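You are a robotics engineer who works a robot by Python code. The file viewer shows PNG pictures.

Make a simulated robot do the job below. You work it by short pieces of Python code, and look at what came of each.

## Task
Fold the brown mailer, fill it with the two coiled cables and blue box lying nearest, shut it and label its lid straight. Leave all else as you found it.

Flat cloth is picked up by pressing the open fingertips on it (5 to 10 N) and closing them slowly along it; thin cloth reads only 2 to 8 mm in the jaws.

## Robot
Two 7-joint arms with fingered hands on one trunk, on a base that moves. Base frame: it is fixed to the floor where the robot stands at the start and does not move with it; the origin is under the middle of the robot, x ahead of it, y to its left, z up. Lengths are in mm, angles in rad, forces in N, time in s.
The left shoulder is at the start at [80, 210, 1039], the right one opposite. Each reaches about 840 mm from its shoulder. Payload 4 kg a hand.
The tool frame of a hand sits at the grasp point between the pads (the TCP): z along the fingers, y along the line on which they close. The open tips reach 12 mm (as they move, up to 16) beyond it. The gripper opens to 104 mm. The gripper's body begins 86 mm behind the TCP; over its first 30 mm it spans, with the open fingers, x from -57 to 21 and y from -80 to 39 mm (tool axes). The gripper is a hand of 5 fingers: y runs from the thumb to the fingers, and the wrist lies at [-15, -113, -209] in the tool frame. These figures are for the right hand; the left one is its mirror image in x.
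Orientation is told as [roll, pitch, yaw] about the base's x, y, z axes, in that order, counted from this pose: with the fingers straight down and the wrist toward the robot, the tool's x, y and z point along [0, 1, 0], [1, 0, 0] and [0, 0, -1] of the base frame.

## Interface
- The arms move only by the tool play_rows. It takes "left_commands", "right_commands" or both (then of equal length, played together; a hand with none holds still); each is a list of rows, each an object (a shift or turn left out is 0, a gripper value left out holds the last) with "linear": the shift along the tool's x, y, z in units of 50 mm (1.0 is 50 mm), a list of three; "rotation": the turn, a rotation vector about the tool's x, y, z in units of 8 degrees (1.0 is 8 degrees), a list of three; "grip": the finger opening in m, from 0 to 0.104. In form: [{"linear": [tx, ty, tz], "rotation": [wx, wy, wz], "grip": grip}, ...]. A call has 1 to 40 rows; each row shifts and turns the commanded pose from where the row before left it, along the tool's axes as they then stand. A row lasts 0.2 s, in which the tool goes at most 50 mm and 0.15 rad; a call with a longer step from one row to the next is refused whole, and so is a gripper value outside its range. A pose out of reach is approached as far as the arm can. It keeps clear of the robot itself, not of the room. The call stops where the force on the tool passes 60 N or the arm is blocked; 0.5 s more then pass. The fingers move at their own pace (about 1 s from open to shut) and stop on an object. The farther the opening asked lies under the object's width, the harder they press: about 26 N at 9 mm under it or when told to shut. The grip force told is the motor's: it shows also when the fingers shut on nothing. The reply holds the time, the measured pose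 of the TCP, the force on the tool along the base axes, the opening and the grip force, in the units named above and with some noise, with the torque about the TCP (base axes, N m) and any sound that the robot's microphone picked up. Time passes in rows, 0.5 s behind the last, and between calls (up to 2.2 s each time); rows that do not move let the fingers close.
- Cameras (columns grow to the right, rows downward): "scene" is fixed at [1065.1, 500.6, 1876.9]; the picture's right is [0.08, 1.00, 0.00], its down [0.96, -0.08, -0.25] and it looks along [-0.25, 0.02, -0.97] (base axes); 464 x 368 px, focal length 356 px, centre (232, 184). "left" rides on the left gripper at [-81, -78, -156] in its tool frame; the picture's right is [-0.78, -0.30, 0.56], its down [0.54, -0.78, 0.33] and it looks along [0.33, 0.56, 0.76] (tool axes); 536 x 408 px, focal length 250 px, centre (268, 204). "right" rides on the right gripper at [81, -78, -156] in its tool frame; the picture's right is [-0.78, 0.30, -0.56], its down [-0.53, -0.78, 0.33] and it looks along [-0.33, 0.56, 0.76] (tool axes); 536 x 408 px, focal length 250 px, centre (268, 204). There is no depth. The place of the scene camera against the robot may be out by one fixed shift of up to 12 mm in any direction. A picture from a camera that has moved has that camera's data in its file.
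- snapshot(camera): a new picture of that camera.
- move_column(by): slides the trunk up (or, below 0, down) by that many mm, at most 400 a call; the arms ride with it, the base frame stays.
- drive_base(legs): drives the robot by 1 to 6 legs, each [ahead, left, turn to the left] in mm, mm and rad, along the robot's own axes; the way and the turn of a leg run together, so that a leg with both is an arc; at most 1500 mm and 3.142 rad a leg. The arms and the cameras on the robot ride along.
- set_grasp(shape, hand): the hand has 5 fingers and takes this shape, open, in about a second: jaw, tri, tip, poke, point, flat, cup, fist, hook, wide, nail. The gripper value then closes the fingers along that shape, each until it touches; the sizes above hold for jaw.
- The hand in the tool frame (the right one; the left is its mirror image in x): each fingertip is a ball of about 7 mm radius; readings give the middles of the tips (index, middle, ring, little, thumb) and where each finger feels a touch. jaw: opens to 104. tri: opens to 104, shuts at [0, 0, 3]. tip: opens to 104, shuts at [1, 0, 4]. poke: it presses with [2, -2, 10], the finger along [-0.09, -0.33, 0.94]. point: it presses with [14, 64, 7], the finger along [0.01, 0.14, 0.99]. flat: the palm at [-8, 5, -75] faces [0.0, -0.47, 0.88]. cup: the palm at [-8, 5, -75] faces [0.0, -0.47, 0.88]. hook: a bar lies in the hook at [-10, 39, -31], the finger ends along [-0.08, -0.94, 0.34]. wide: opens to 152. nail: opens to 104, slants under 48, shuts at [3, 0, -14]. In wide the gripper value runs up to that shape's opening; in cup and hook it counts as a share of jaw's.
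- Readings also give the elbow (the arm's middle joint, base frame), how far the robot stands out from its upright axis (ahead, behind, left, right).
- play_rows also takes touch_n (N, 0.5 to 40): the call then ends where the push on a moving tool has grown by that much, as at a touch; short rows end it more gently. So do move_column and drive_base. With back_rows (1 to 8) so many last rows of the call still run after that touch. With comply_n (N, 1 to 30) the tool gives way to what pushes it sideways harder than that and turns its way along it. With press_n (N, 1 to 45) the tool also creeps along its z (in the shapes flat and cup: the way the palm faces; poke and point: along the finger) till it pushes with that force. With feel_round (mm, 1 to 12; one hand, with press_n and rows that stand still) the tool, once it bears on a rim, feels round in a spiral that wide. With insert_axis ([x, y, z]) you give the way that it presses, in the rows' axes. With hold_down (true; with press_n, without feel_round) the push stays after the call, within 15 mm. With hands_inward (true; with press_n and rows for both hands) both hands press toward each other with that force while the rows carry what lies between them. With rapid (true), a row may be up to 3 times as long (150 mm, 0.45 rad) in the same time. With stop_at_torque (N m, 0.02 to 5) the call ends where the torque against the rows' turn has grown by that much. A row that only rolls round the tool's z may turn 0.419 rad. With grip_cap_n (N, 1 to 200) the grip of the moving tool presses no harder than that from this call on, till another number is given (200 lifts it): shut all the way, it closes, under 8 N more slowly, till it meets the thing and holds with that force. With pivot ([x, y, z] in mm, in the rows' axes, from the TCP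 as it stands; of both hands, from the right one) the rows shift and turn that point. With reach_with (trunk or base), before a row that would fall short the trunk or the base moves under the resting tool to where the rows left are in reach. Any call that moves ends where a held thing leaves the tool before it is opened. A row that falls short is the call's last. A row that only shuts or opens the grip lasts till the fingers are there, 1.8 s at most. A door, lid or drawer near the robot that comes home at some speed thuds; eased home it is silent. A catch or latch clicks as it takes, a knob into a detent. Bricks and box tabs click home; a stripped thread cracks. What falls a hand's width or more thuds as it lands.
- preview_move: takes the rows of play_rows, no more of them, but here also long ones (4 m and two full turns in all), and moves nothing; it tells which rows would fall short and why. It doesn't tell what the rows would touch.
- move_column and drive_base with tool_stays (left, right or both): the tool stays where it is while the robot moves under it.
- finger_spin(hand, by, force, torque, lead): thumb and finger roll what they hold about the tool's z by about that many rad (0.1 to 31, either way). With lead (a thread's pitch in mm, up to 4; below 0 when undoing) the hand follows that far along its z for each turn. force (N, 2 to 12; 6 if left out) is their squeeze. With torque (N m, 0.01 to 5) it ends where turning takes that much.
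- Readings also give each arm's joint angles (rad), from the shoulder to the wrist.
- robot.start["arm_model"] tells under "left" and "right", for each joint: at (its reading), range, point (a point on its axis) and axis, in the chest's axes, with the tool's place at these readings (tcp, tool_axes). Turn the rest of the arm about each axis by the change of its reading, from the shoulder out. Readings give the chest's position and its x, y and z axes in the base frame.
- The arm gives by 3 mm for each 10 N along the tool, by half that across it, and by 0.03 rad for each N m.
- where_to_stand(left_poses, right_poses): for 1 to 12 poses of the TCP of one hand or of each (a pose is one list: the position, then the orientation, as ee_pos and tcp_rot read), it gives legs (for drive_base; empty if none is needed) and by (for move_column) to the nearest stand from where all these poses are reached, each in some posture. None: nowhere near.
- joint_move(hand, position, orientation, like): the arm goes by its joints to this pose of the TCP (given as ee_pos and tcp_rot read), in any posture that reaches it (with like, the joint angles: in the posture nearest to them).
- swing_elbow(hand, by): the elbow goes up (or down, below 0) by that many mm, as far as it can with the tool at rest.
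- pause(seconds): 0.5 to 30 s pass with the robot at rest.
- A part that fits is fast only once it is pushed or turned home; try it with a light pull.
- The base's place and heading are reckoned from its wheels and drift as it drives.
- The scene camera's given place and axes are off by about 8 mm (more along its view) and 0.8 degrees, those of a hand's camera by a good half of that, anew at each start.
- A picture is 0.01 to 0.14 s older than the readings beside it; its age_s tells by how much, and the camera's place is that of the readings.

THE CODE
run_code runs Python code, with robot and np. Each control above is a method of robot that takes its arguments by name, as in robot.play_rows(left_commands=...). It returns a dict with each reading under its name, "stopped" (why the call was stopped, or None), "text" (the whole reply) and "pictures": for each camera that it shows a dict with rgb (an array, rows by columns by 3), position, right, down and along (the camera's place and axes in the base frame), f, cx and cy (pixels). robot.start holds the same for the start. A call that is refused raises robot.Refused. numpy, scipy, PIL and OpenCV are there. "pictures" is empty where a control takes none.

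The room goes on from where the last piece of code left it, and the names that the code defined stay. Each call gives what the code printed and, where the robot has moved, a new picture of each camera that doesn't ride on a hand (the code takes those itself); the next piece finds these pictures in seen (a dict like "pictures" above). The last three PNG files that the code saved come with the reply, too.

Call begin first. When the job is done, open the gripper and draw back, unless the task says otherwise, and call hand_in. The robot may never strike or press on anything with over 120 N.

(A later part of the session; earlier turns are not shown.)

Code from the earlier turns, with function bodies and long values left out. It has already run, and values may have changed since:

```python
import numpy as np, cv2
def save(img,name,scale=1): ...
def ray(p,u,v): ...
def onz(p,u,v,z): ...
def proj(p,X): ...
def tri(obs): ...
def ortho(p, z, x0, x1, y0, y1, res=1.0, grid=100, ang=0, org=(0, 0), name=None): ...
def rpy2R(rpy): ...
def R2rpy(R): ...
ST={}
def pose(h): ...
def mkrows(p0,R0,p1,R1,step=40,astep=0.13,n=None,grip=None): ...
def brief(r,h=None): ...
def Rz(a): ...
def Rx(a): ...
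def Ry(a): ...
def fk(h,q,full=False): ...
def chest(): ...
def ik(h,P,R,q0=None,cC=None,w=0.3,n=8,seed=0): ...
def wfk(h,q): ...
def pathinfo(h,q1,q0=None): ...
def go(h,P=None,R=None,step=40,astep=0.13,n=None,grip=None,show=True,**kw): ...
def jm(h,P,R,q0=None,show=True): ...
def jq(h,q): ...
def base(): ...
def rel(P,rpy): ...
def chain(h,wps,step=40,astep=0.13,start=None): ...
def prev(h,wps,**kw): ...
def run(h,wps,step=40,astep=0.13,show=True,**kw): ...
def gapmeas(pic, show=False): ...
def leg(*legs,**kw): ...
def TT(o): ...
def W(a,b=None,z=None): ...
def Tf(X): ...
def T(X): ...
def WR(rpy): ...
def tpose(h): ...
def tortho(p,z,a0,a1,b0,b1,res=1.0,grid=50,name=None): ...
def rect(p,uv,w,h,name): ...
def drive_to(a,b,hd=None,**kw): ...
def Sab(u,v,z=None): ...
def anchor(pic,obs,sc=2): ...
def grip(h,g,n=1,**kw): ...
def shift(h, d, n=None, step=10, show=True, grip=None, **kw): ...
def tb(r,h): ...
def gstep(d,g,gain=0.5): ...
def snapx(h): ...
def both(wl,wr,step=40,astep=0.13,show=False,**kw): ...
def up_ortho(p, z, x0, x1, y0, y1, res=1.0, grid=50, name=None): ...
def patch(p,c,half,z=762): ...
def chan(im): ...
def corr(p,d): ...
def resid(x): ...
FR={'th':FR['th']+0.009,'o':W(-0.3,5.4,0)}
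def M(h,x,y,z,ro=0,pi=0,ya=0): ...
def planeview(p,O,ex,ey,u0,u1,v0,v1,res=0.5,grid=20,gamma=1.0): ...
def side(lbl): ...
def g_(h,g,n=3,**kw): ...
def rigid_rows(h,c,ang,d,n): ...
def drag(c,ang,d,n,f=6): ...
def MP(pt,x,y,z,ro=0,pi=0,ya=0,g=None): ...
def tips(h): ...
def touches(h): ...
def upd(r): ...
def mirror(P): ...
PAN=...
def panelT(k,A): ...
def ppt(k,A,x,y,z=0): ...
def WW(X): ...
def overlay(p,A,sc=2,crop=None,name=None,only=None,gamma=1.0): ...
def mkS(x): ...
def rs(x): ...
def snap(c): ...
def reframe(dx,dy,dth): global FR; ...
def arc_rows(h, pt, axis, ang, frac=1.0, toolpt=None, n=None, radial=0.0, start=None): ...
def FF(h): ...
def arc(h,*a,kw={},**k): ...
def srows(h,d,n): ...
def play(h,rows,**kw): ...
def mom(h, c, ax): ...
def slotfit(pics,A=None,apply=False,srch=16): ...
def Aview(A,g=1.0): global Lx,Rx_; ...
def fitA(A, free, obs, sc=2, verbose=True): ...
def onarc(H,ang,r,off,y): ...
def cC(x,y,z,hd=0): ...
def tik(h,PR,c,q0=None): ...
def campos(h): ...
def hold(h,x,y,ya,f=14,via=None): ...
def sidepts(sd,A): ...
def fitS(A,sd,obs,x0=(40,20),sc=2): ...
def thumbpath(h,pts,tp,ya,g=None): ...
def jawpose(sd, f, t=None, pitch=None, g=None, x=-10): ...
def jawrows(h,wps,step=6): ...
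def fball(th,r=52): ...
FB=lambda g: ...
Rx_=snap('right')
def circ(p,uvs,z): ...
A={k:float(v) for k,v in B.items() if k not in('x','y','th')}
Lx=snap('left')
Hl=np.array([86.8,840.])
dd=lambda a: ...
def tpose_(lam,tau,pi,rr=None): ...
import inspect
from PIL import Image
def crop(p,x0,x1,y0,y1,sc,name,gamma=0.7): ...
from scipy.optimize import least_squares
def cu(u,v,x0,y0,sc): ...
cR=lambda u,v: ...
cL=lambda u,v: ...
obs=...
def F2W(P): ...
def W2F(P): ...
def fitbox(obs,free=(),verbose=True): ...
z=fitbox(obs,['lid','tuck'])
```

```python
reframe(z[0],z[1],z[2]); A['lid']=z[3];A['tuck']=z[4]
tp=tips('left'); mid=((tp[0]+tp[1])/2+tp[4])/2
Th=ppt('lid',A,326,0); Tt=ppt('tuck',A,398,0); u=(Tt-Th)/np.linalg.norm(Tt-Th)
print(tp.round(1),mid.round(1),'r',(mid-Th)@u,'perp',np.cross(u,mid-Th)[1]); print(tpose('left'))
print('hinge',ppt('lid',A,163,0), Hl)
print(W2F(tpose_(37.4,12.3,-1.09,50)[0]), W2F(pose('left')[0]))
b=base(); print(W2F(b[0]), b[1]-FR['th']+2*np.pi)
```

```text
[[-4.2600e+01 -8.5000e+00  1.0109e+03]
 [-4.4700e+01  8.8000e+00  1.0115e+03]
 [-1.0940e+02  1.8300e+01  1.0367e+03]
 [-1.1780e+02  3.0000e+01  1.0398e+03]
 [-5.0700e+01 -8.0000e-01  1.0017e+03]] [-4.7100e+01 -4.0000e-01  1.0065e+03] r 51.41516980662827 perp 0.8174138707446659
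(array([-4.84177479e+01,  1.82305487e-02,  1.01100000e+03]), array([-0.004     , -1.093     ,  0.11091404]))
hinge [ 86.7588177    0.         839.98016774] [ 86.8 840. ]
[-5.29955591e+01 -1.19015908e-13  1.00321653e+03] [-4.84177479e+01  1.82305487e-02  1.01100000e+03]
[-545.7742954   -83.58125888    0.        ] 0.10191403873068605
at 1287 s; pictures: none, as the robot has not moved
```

```python
PT=np.array([0,-3.4,3.2])
def tp2(lam,tau,pi,rr=51.4,y=-0.4):
    l=np.radians(lam);t=np.radians(lam+tau)
    x=Hl[0]-163*np.sin(l)-rr*np.sin(t); zz=Hl[1]+163*np.cos(l)+rr*np.cos(t)
    p,R=M('left',x,y,zz,0,pi,0)
    return (p-R@PT,R)
print(W2F(tp2(36.1,12.3,-1.093)[0]))
wps=[tp2(33,12,-1.0),tp2(28,11,-0.9),tp2(22,10,-0.78),tp2(16,10,-0.66),tp2(10,10,-0.56),tp2(4,10,-0.46),tp2(-2,10,-0.38)]
wps2=[tp2(-4.7,20,-0.45),tp2(-9.3,40,-0.65),tp2(-13.2,60,-0.85),tp2(-16.4,80,-1.05),tp2(-18.2,100,-1.25)]
for w in wps2: print(W2F(w[0]).round(1))
prev('left',wps+wps2,step=30)
r=run('left',wps,step=7,astep=0.05,touch_n=12)
A['lid']=-0.7;A['tuck']=10
Aview(A,0.7)
```

```text
[-4.89540617e+01 -4.00000000e-01  1.01031883e+03]
[ 8.8300e+01 -4.0000e-01  1.0564e+03]
[ 8.7700e+01 -4.0000e-01  1.0497e+03]
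[ 8.6400e+01 -4.0000e-01  1.0385e+03]
[ 8.5700e+01 -4.0000e-01  1.0238e+03]
[ 8.4900e+01 -4.0000e-01  1.0064e+03]
17 every row is in reach
left pos [870.0, 968.8, 1059.3] rot [-0.003, -0.389, -2.829] F [0.2, -0.4, 0.5] w 0.1 gf 20.0
left_touch [[-10.0, -2.3, 2.9], [9.4, -1.6, 3.0], None, None, [-0.1, -6.2, 3.3]]
   q [0.36, 1.346, -1.398, 1.541, 0.419, -1.222, 1.145] elbow [-233.2  278.9 1158.6]
at 1297 s; pictures: scene, l.png, r.png
```

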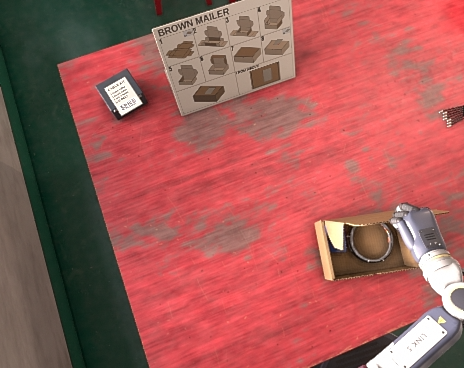

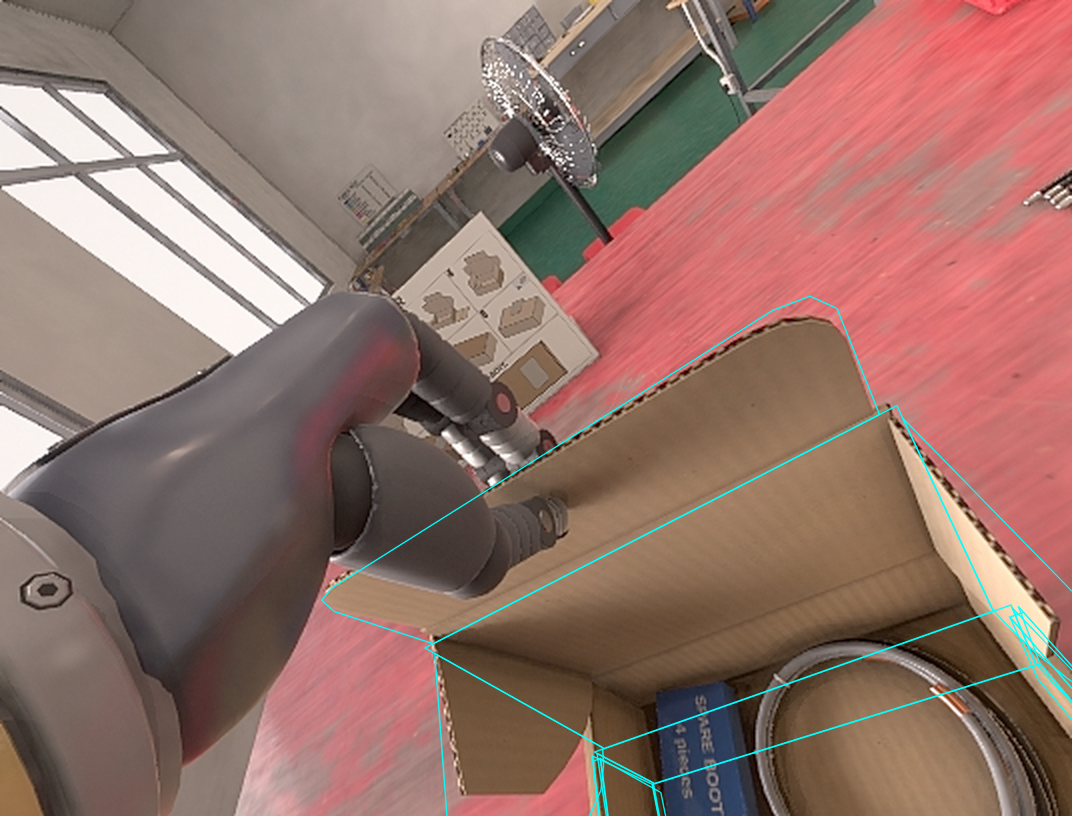

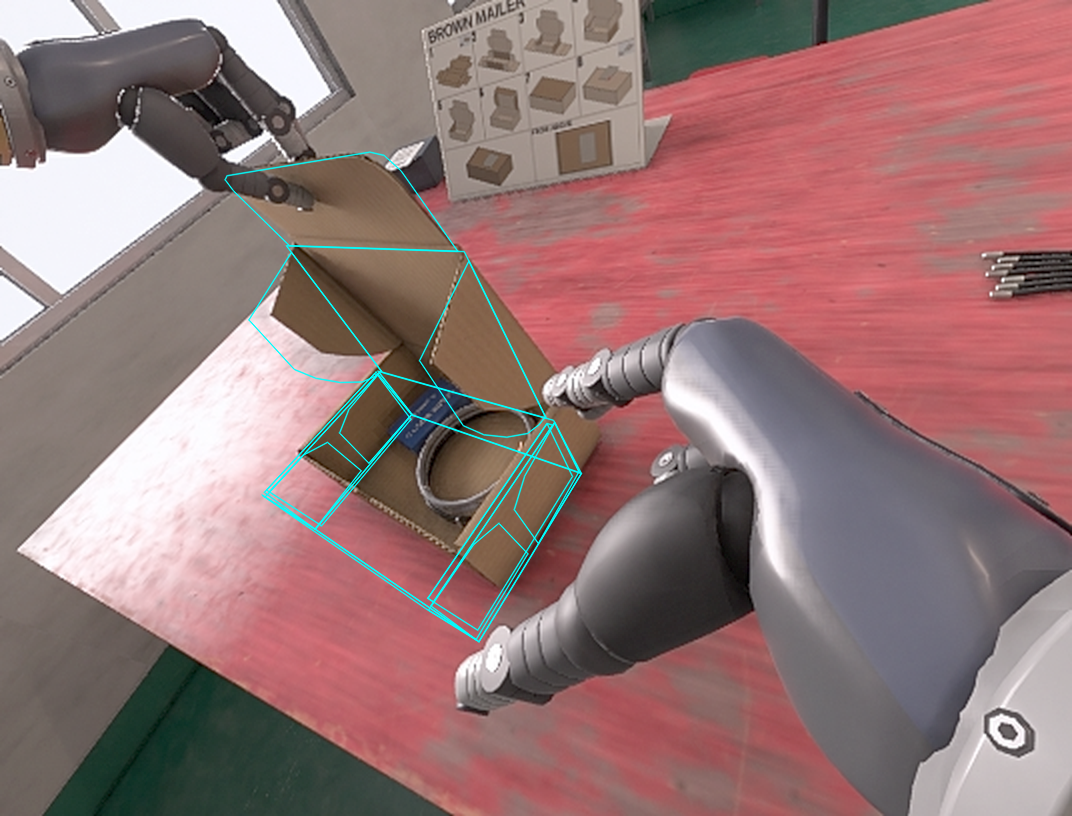

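```python
crop(Rx_,100,320,60,310,4,'r.png')
crop(Lx,150,536,130,408,3,'l.png')
r=robot.pause(seconds=1.0); upd(r); print(r['text'][:900])
```

```text
clock: 1299.9
left_ee_pos: [870.0, 968.7, 1059.4]
left_tcp_rot: [-0.001, -0.389, -2.829]
left_force: [-0.7, 0.7, -0.4]
left_mean force: [0.12, -0.01, 0.08]
left_ft_torque: [-0.04, -0.01, 0.01]
left_grip_width: 0.1
left_grip_force: 19.9
left_shape: tri
left_fingertips: [[-8.4, 1.2, 4.8], [9.1, 1.7, 2.8], [24.7, -4.1, -63.9], [37.2, -4.6, -71.7], [0.4, -9.8, 1.6]]
left_touch: [[-9.5, -2.9, 3.0], [9.0, -2.7, 2.3], -, -, [0.0, -6.2, 3.0]]
left_joint angles: [0.36, 1.346, -1.398, 1.541, 0.419, -1.222, 1.145]
left_elbow: [1261.3, 799.3, 1160.7]
right_ee_pos: [914.9, 1260.3, 988.8]
right_tcp_rot: [1.004, -0.002, -2.575]
right_force: [0.8, 0.6, 1.0]
right_mean force: [0.09, 0.14, -0.08]
right_ft_torque: [-0.01, 0.02, -0.04]
right_grip_width: 97.6
right_grip_force: 0.1
right_shape: tri
right_fingertips: [[7.8, 53.8, 3.6], [-9.1, 58.7, 4.0], [-25.0, -6.1, -55.5], [-36.2, -7.9, -61.8], [1.0, -59.6,
at 1300 s; pictures: scene, r.png, l.png
```

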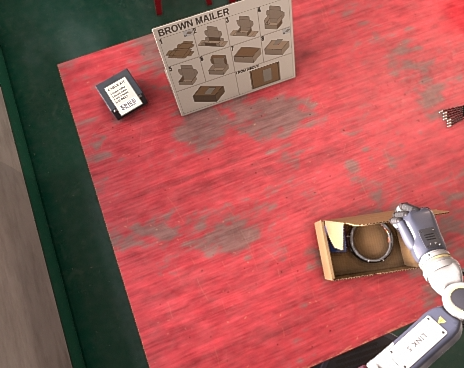

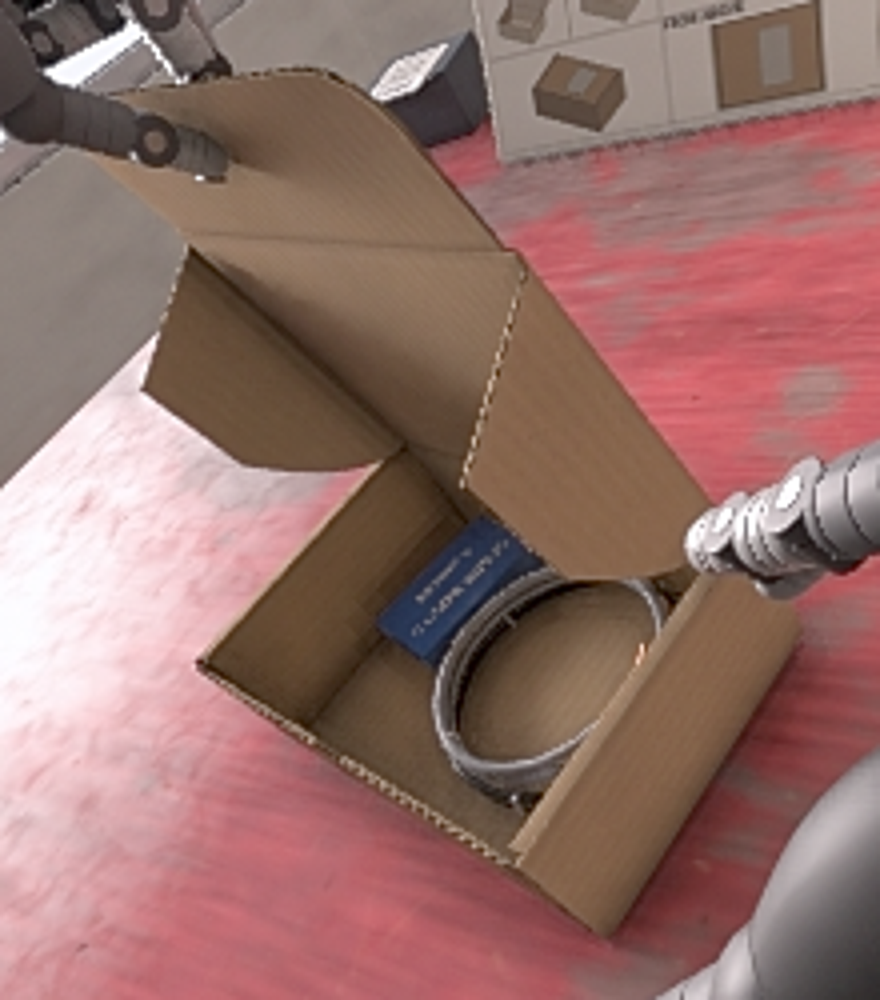

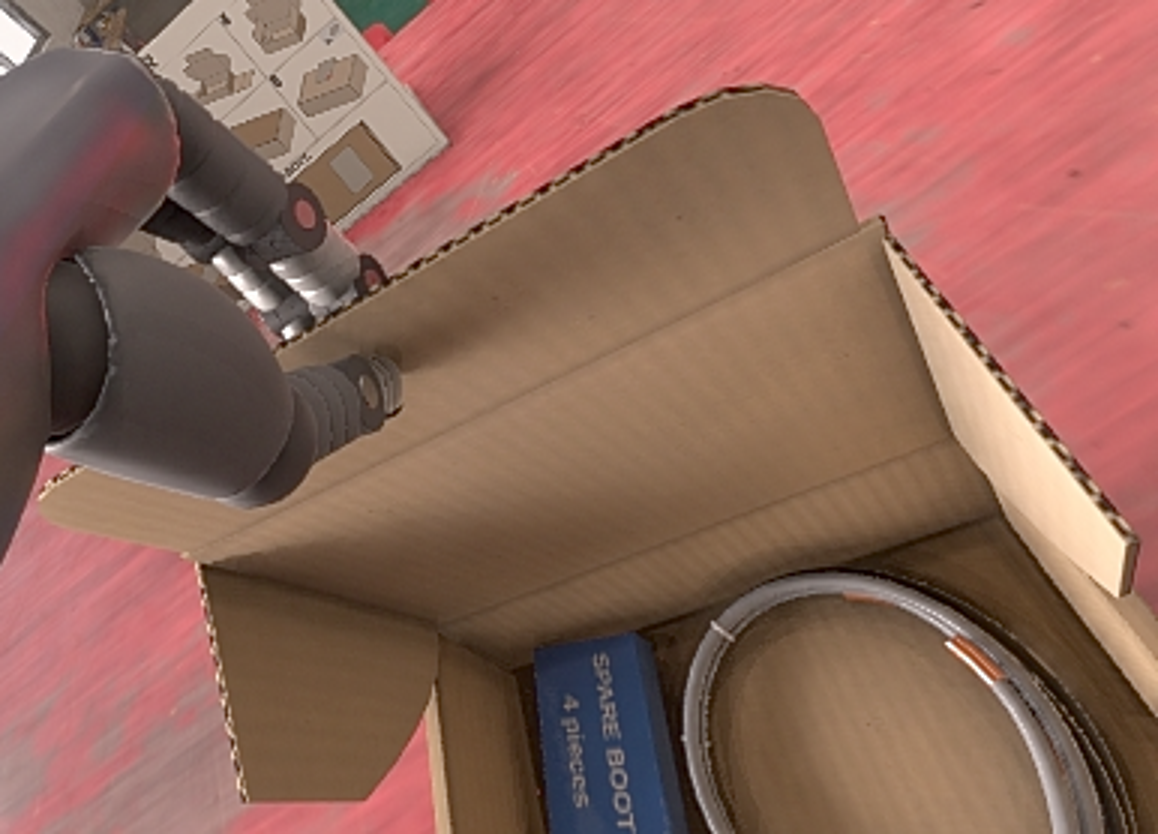

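```python
cR=lambda u,v:cu(u,v,100,60,4)
obs=[(Rx_,(-87,127,841),cR(197,663)),(Rx_,(-87,-129,841),cR(517,868)),(Rx_,(-86,-130,761),cR(610,940)),(Rx_,(86,-130,761),cR(803,640)),
(Rx_,('lid',(326,-118)),cR(520,251)),(Rx_,('lid',(326,118)),cR(188,238)),(Rx_,('lid',(163,119)),cR(403,446)),(Lx,('lid',(326,118)),cL(183,555)),(Lx,('lid',(326,-118)),cL(880,215)),(Lx,('lid',(163,119)),cL(438,627)),(Lx,('tuck',(395,-107)),cL(795,90)),(Lx,('tuck',(395,107)),cL(38,500)),(Lx,(84,120,763),cL(517,670))]
z=fitbox(obs,['lid','tuck'])
reframe(z[0],z[1],z[2]); A['lid']=z[3];A['tuck']=z[4]
def pinchinfo():
    tp=tips('left'); mid=((tp[0]+tp[1])/2+tp[4])/2
    Th=ppt('lid',A,326,0); Tt=ppt('tuck',A,398,0); u=(Tt-Th)/np.linalg.norm(Tt-Th)
    print(mid.round(1),'r',(mid-Th)@u,'perp',np.cross(u,mid-Th)[1]); print(tpose('left'))
pinchinfo()
overlay(Lx,A,name='l.png',gamma=0.7); overlay(Rx_,A,name='r.png',gamma=0.7)
b=base(); print(W2F(b[0]), b[1]-FR['th']+2*np.pi)
```

```text
[ 4.4957e+01  2.8800e+00 -3.4000e-02  1.2213e+01  5.4510e+00] [-1.4  1.1 -0.3  0.4 -1.   2.9  1.2  0.5  4.6  2.9  1.9  0.7  3.7 -0.1
  4.4 -1.   1.   0.8  0.6 -2.2 -5.2  0.3  2.6  4.4  0.9  2. ]
[4.0500e+01 7.0000e-01 1.0553e+03] r 57.38859067684071 perp 0.8101416797230065
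(array([4.33304465e+01, 4.27522214e-01, 1.05940000e+03]), array([-0.001     , -0.389     ,  0.04312798]))
[-587.42846647 -106.61757908    0.        ] 0.1361279825811046
at 1300 s; pictures: l.png, r.png
```

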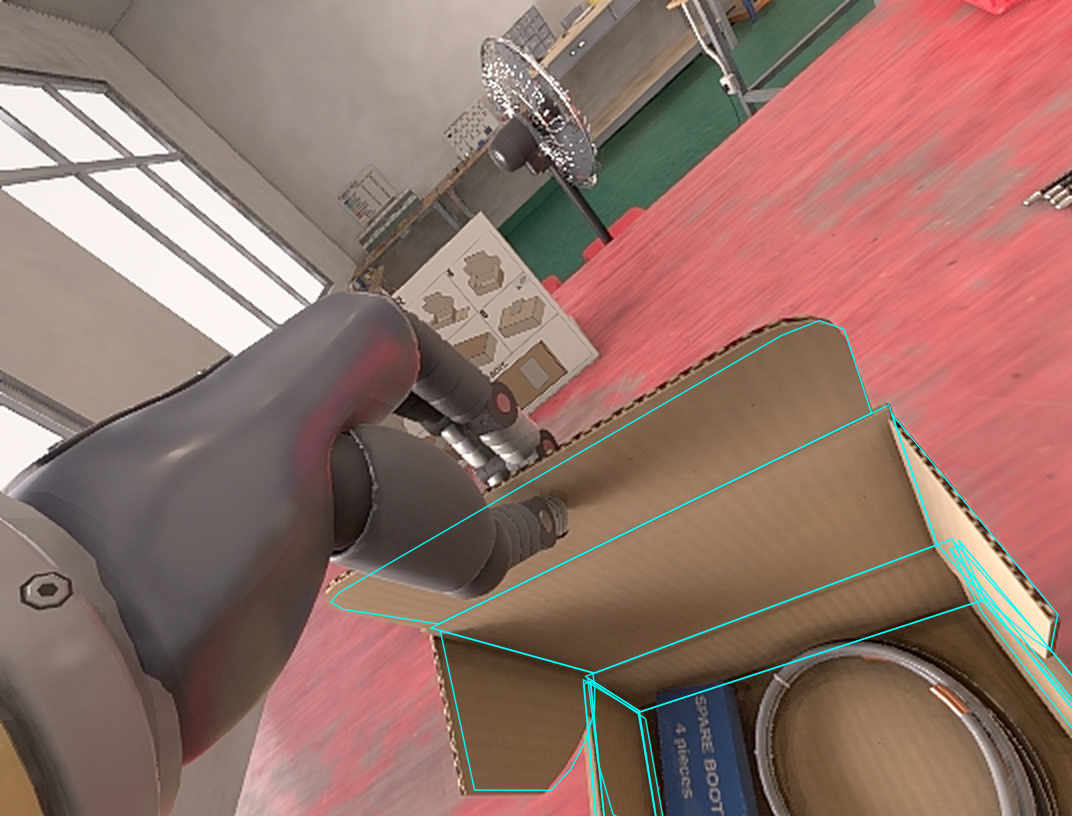

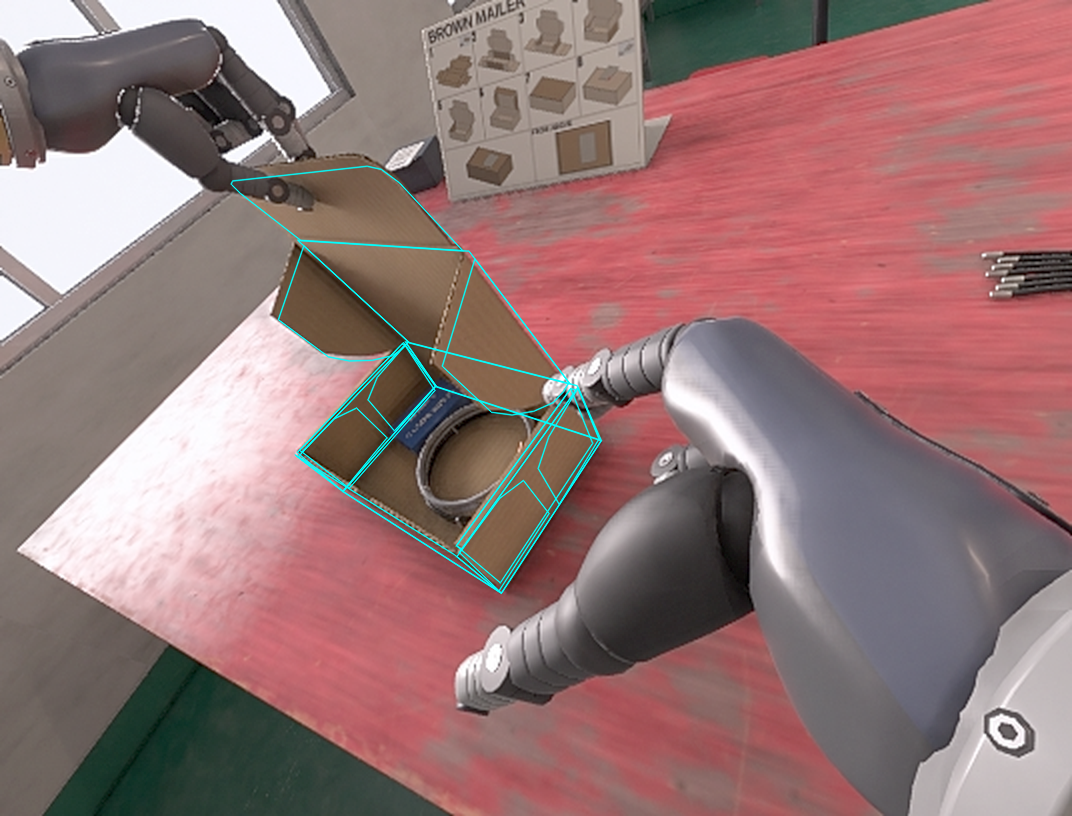

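```python
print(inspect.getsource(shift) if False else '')
def meanF(h,s=0.6):
    r=robot.pause(seconds=s); upd(r); f=np.array(r[h+'_mean force']); return W2F(f+FR['o']).round(2)
for i in range(4):
    shift('left',[0,0,-2],n=1,show=False)
    f=meanF('left'); print(tpose('left')[0].round(1),f)
    if f[2]>2.5: break
Aview(A,0.7)
```

```text
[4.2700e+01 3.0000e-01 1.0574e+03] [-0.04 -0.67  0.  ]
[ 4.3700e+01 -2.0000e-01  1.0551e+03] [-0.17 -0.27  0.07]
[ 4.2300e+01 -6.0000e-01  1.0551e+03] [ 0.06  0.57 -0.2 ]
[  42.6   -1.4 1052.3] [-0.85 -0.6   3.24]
at 1309 s; pictures: scene, l.png, r.png
```

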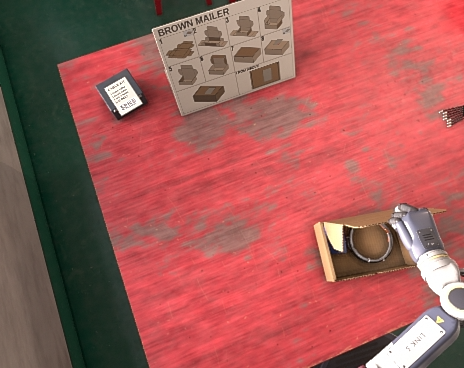

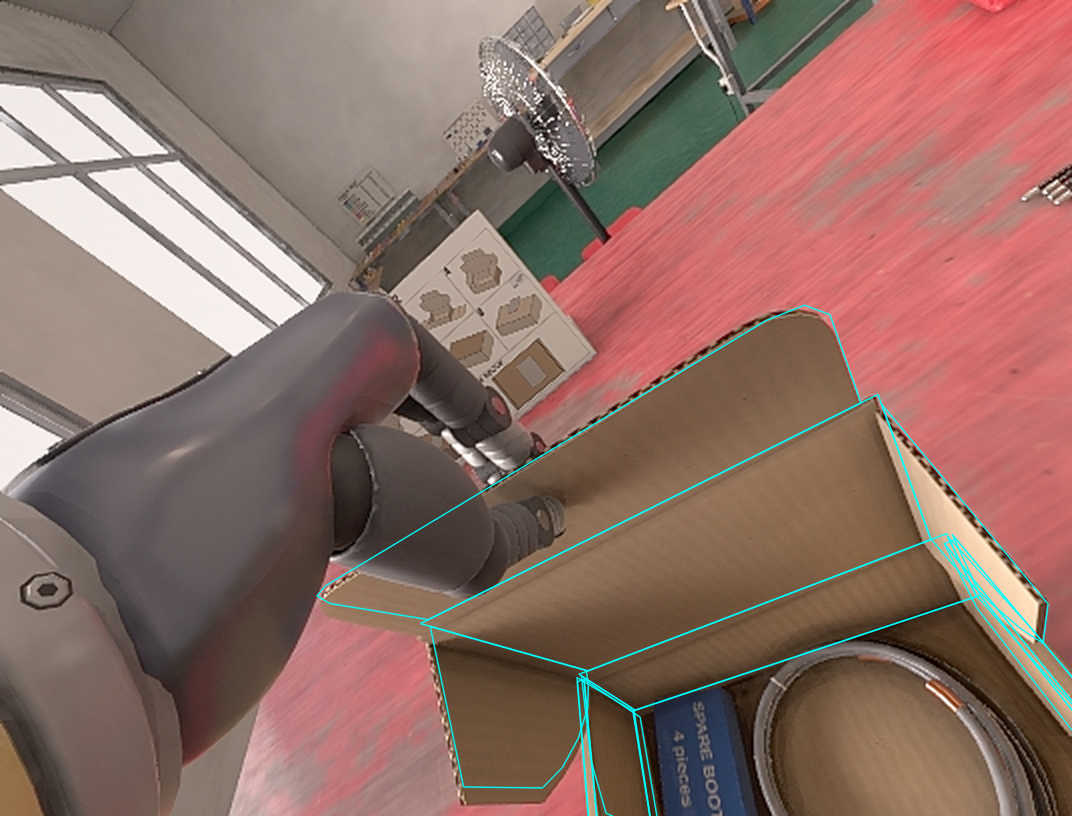

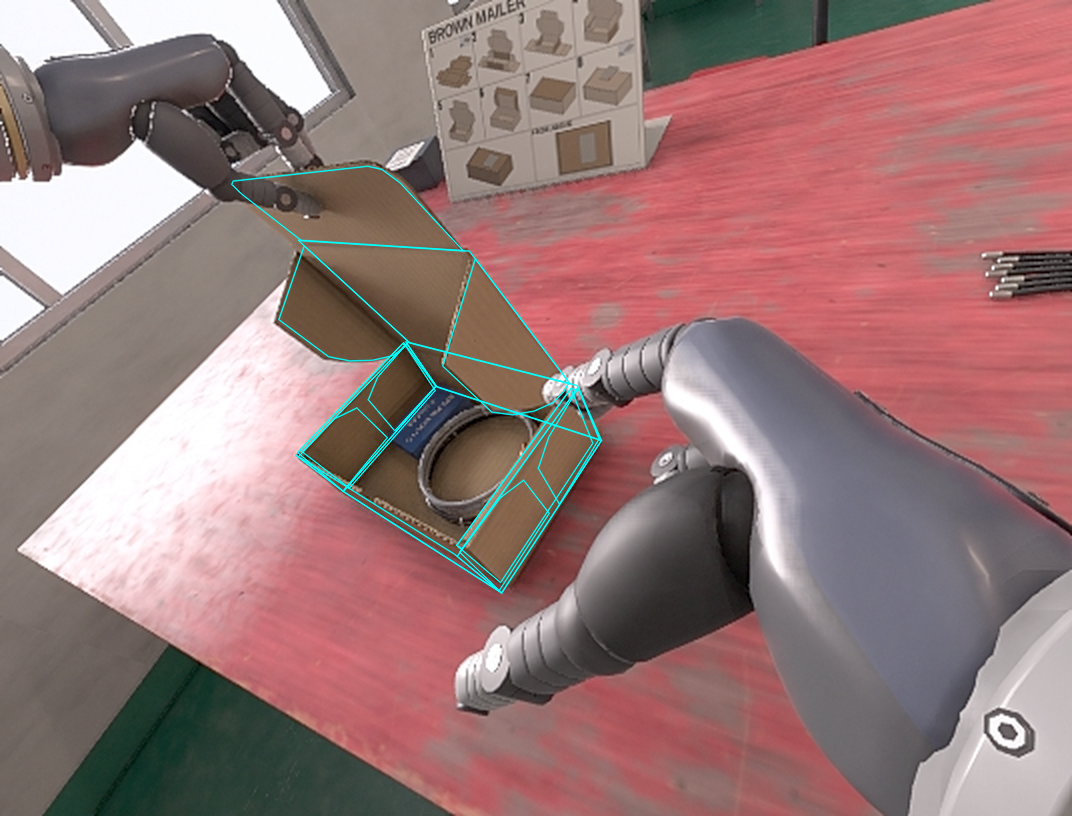

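```python
pinchinfo()
wps=[tp2(8,18,-0.55,y=0),tp2(3,28,-0.66,y=0),tp2(-3,40,-0.75,y=0),tp2(-9,60,-0.95,y=0)]
wps2=[tp2(-14,80,-1.15,y=0),tp2(-17,100,-1.35,y=0)]
prev('left',wps+wps2,step=30)
r=run('left',wps,step=3,astep=0.04,touch_n=18)
A['lid']=-7.7;A['tuck']=60
Aview(A,0.7)
```

```text
[ 4.0100e+01 -3.0000e-01  1.0479e+03] r 50.34307812874124 perp -1.666687209134322
(array([  42.6318544 ,   -1.35067043, 1052.3       ]), array([-0.003     , -0.391     ,  0.04212798]))
10 every row is in reach
left pos [843.7, 961.8, 1037.8] rot [0.009, -0.936, -2.883] F [-1.0, -0.1, 0.1] w 0.1 gf 19.6
left_touch [[-7.1, -4.4, 2.3], [9.2, -1.8, 2.7], None, None, [0.0, -5.7, 4.5]]
   q [0.449, 1.042, -1.59, 1.515, -0.578, -0.941, 1.63] elbow [-331.1  270.2 1076.7]
at 1316 s; pictures: scene, l.png, r.png
```

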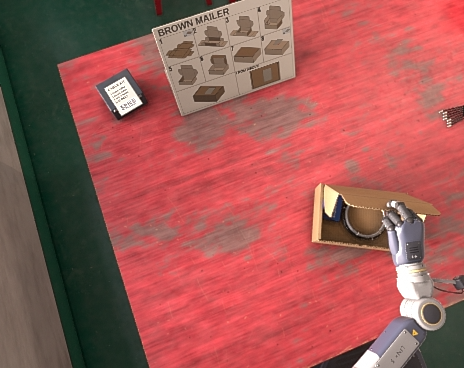

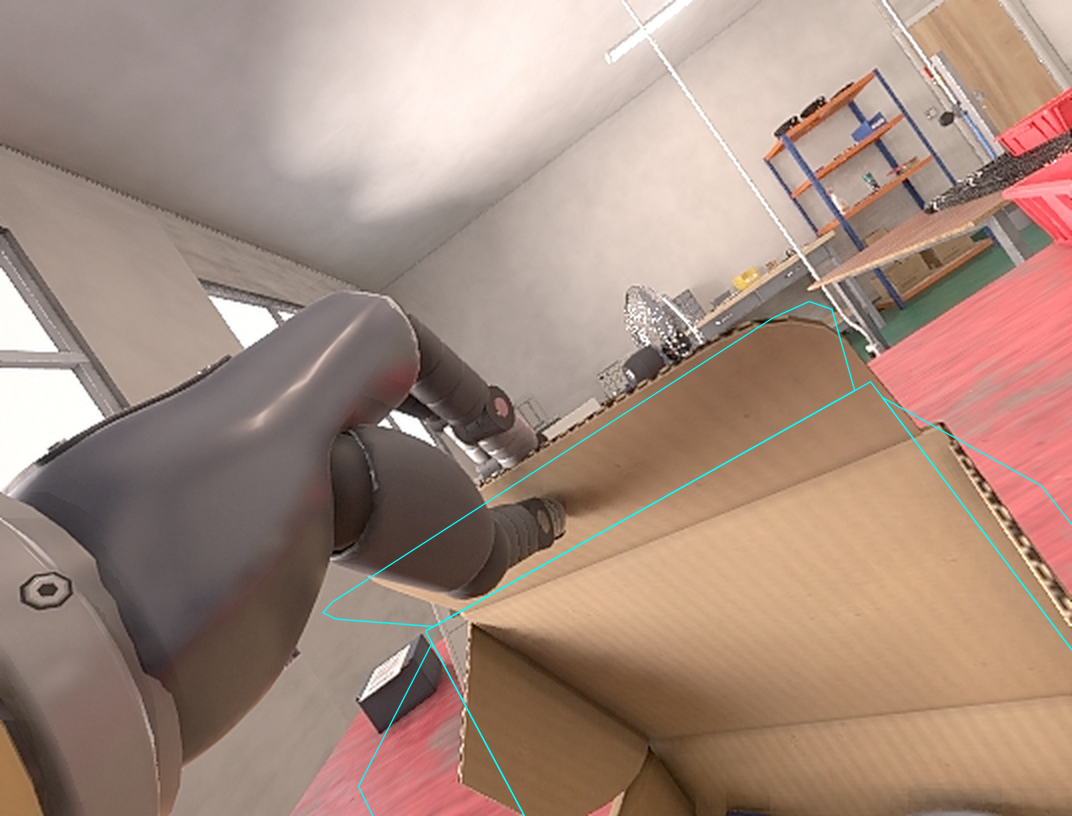

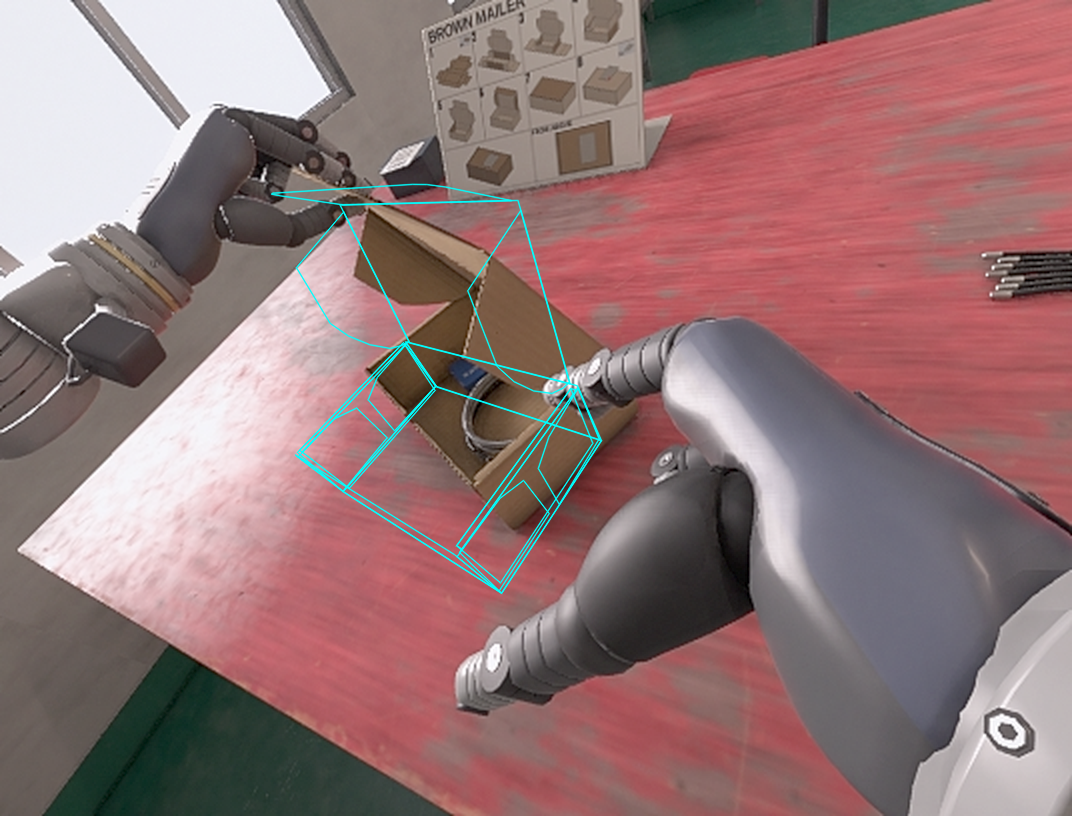

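```python
crop(Rx_,150,340,70,280,5,'r.png')
e1=onz(Rx_,20/2,551/2,760); e2=onz(Rx_,455/2,815/2,760); e3=onz(Rx_,277/2,287/2,760)
print(e1,e2,e3)
b=base(); print(b)
```

```text
[1472.03335927  481.02556075  760.        ] [1071.26351953 1222.86653297  760.        ] [929.73698175 165.13971079 760.        ]
(array([1449.5, 1239.8,    0. ]), -2.736)
at 1316 s; pictures: r.png
```

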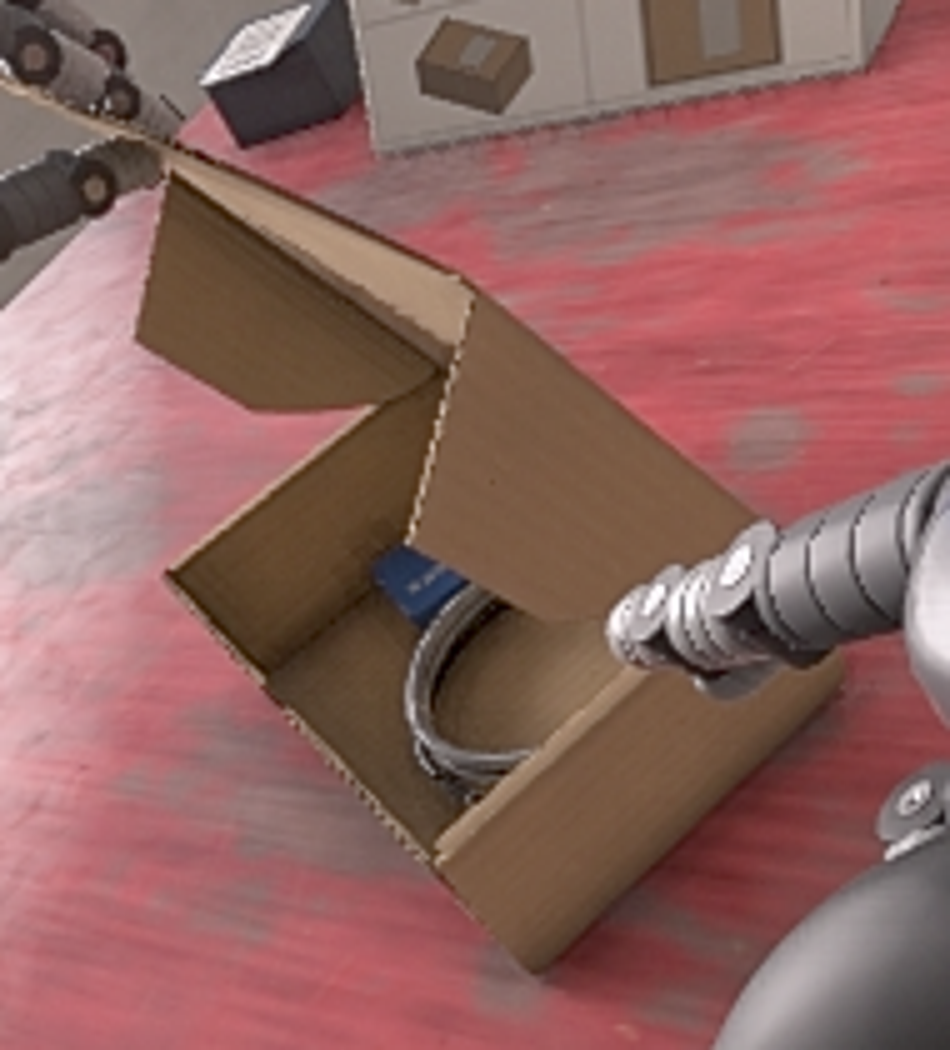

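```python
cR=lambda u,v:cu(u,v,150,70,5); c2=lambda u,v:(u/2,v/2)
obs=[(Rx_,(-87,127,841),cR(163,574)),(Rx_,(-87,-129,841),cR(440,866)),(Rx_,(-86,-130,761),cR(538,976)),(Rx_,(86,-130,761),cR(846,690)),
(Rx_,('lid',(326,-118)),cR(462,275)),(Rx_,('lid',(163,119)),cR(445,370)),(Lx,('lid',(326,118)),c2(458,612)),(Lx,('lid',(326,-118)),c2(940,423)),(Lx,('lid',(163,119)),c2(650,746))]
z=fitbox(obs,['lid'])
reframe(z[0],z[1],z[2]); A['lid']=z[3];A['tuck']=10
pinchinfo()
overlay(Lx,A,name='l.png',gamma=0.7); overlay(Rx_,A,name='r.png',gamma=0.7)
b=base(); print(W2F(b[0]), b[1]-FR['th']+2*np.pi)
ed=(e2-e1)/np.linalg.norm(e2-e1); en=np.array([-ed[1],ed[0],0]); en*=np.sign((FR['o']-e1)@en)
print('table normal heading',np.arctan2(en[1],en[0]),'base to edge',(b[0]-e1)@en,'box to edge',(FR['o']-e1)@en,'along',(b[0]-e1)@ed,(FR['o']-e1)@ed,'box th',FR['th']-2*np.pi)
print(ST.get('text','')[-700:] if isinstance(ST,dict) else '')
```

```text
[79.424  1.615 -0.258 23.575] [-2.   1.7 -1.8  1.  -1.5  2.   0.3 -1.8  3.6 -1.4 -0.2 -0.6  3.6  2.4
 -0.3  1.5 -0.9 -1.5]
[  -8.4   -3.3 1032.7] r 53.240825694483256 perp -5.806439648682474
(array([  -8.2179731 ,   -3.76142994, 1037.8       ]), array([ 0.009     , -0.936     ,  0.24733186]))
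[-617.10999868 -274.92215939    0.        ] 0.39433185967877193
table normal heading -2.64627602094687 base to edge -340.8280108221987 box to edge 333.3264553875288 along 678.2939399556977 722.1425417747064 box th -3.130331859678772
01, -2.573]
right_force: [1.4, 0.3, 0.8]
right_ft_torque: [-0.01, 0.04, -0.01]
right_grip_width: 97.6
right_grip_force: 0.0
right_shape: tri
right_fingertips: [[7.8, 53.8, 3.6], [-9.1, 58.7, 4.0], [-25.0, -6.1, -55.5], [-36.2, -7.9, -61.8], [1.0, -59.6, 2.5]]
right_joint angles: [1.246, 0.649, -0.953, 1.529, 1.578, -1.403, 0.079]
right_elbow: [1185.1, 1545.0, 978.4]
left joints allow a turn about the tool's z of: [5.934, -3.316]
trunk travel left (down, up): [-601.0, 239.0]
robot x, y, heading: [1449.5, 1239.8, -2.736]
stands out: [684.0, 270.0, 408.0, 486.0]
chest position: [1442.8, 1242.5, 1226.2]
chest axes: [[-0.9175, -0.3978, -0.0028], [0.3978, -0.9175, 0.0008], [-0.0029, -0.0004, 1.0]]
at 1316 s; pictures: l.png, r.png
```

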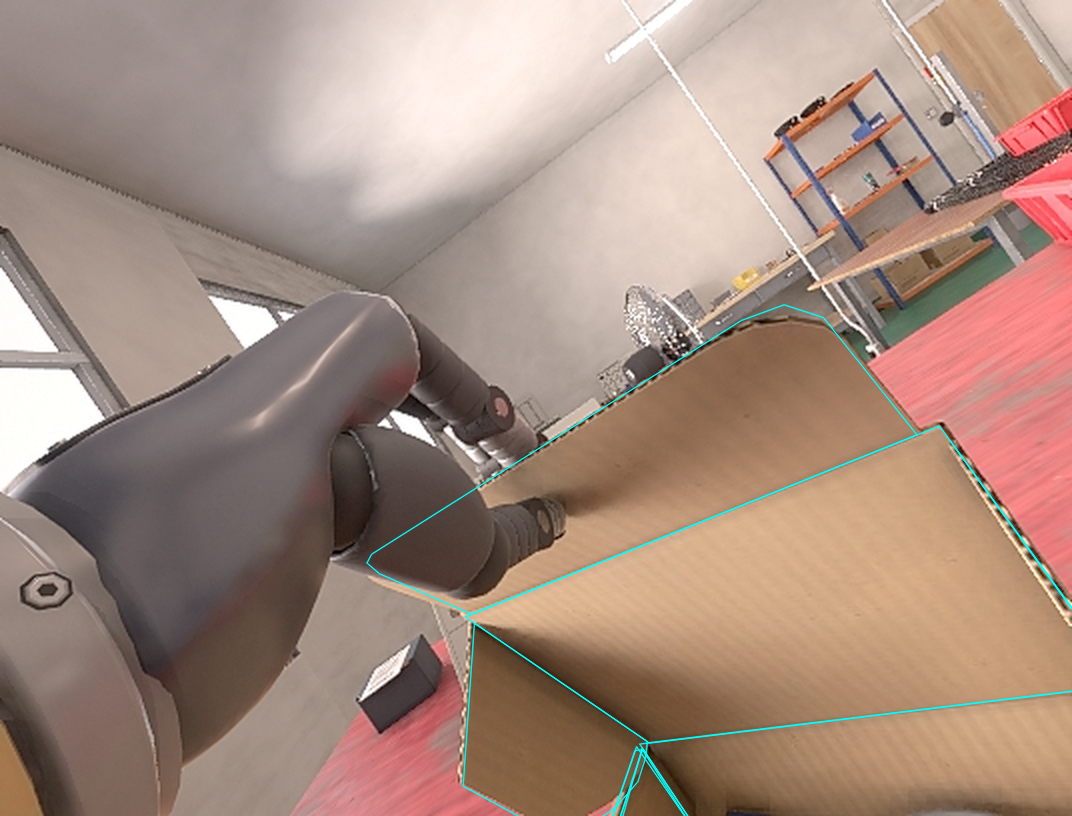

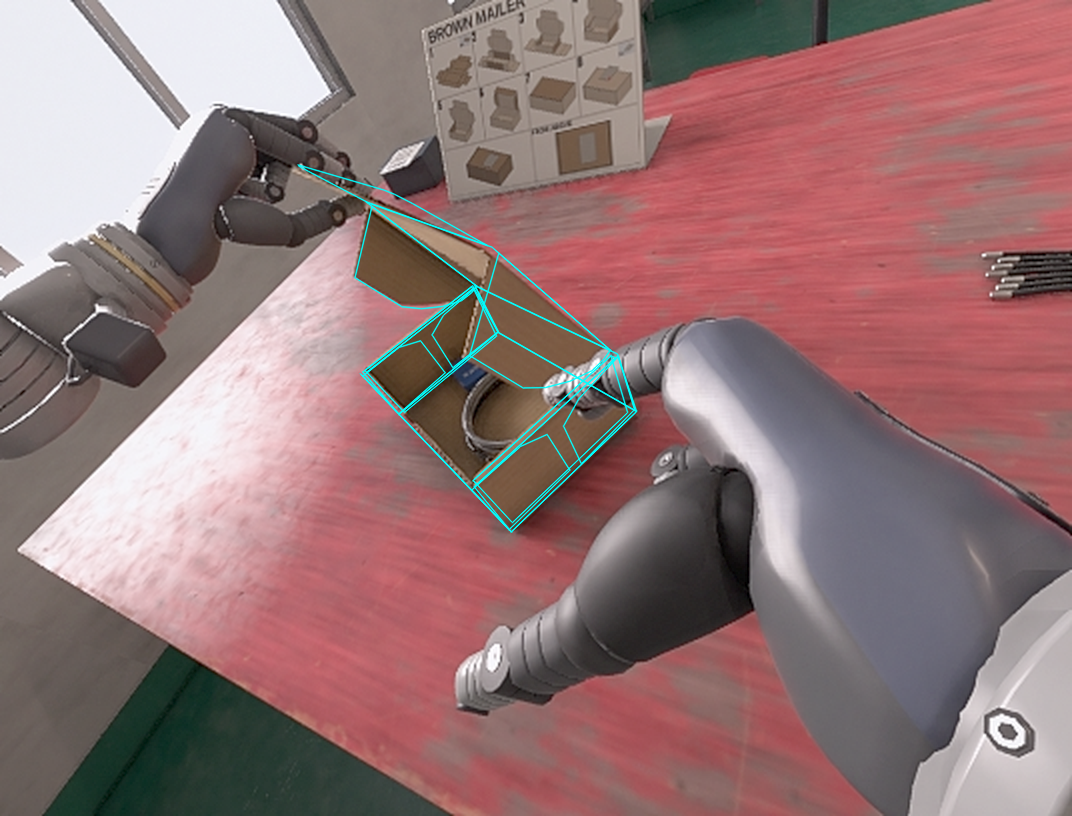

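```python
TE=dict(e1=e1.copy(),ed=ed.copy(),en=en.copy())
FR_old=dict(th=FR['th'],o=FR['o'].copy())
def with_frame(o,th,fn):
    sv=dict(FR); FR['o']=np.array(o,float); FR['th']=th
    try: return fn()
    finally: FR.update(sv)
o0=FR['o'].copy(); th0=FR['th']
wps=[]
for s in [0.0,0.25,0.5,0.75,1.0]:
    wps.append(with_frame(o0-TE['en']*95*s+TE['ed']*(-20)*s,th0-0.33*s,lambda:tp2(20,12,-0.7 if s>0 else -0.8,rr=52.5,y=-3)))
wps[0]=M('left',-12,-3.7,1040,0,-0.8,0.12)
prev('left',wps,step=30)
r=run('left',wps,step=7,astep=0.05,touch_n=10)
FR['o']=o0-TE['en']*95+TE['ed']*(-20); FR['th']=th0-0.33
A['lid']=21.3;A['tuck']=12
Aview(A,0.7)
```

```text
7 every row is in reach
left pos [927.1, 987.5, 1041.9] rot [0.011, -0.705, 2.83] F [0.4, -1.0, 1.9] w 0.1 gf 19.9
left_touch [[-9.4, -2.8, 2.8], [8.7, -1.7, 2.1], None, None, [-0.7, -4.9, 2.7]]
   q [0.82, 1.379, -1.773, 1.759, 0.024, -0.264, 1.358] elbow [-538.9  231.5 1169.7]
at 1325 s; pictures: scene, l.png, r.png
```

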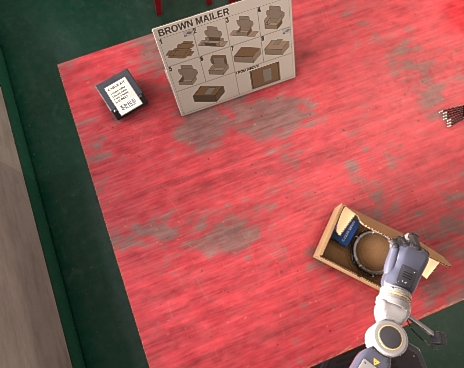

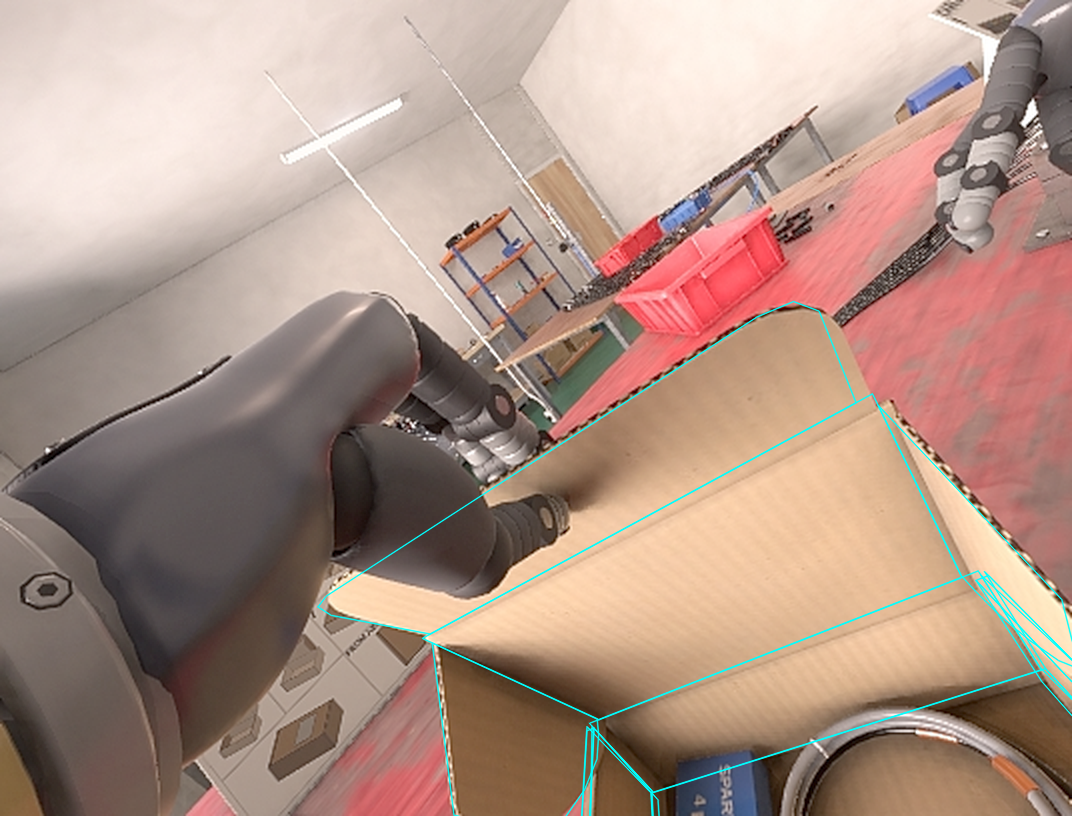

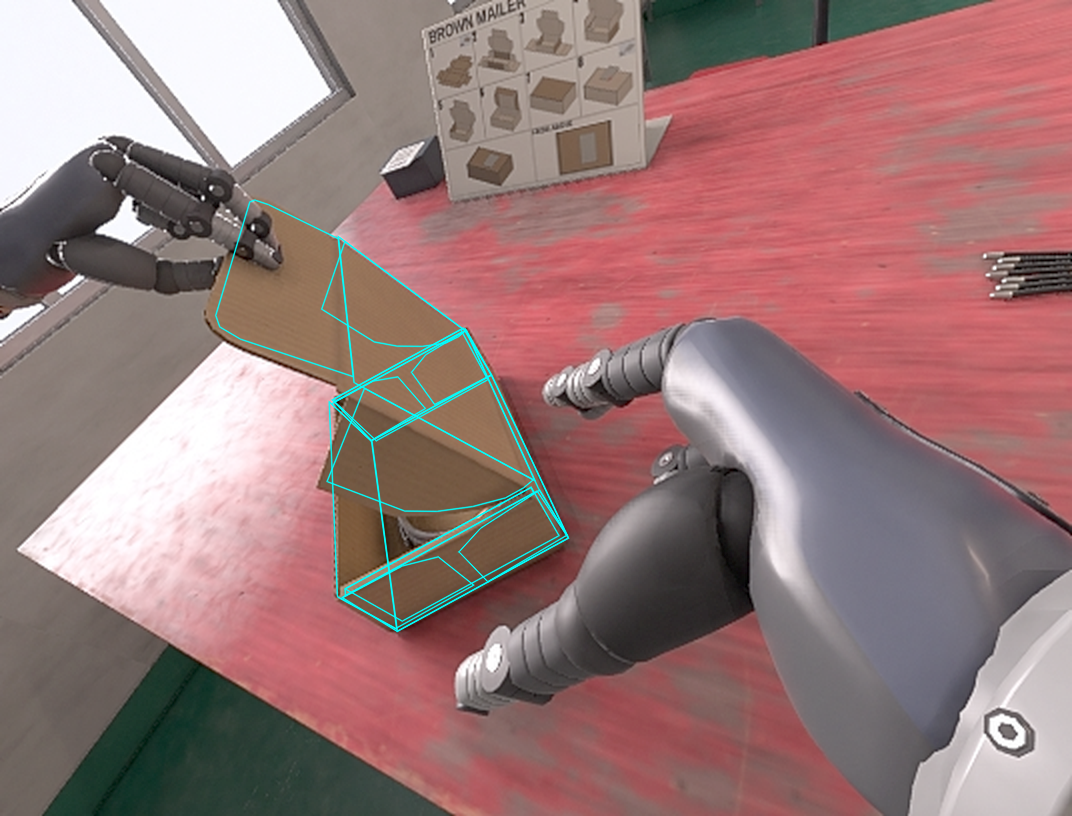

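```python
crop(Rx_,90,310,90,330,5,'r.png')
b=base(); print(W2F(b[0]), (b[1]-FR['th']+np.pi)%(2*np.pi)-np.pi)
print(tpose('right'))
wr=[M('right',200,-60,960,0.9,0,1.2),M('right',130,0,880,0.8,0,1.52),M('right',120,0,812,0.8,0,1.52),M('right',98,0,812,0.8,0,1.52)]
prev('right',wr)
```

```text
[-414.96128428 -404.71691846    0.        ] 0.724331859678772
(array([  99.26577547, -255.45573453,  990.4       ]), array([ 1.001     , -0.003     ,  0.88533186]))
13 right hand would fall short: row 6, 7, 8, 9, 10, 11, 12 (row 6: joint 4 at its end (1 is at the shoulder); short by 16.0 mm and 0.017 rad; no clear posture reaches the last pose from here; it does with the base 100.0 mm ahead and 0.0 to the left and the trunk moved by -150.0; with reach_with the robot looks for a place from which the rows are in reach)
at 1327 s; pictures: scene, r.png
```

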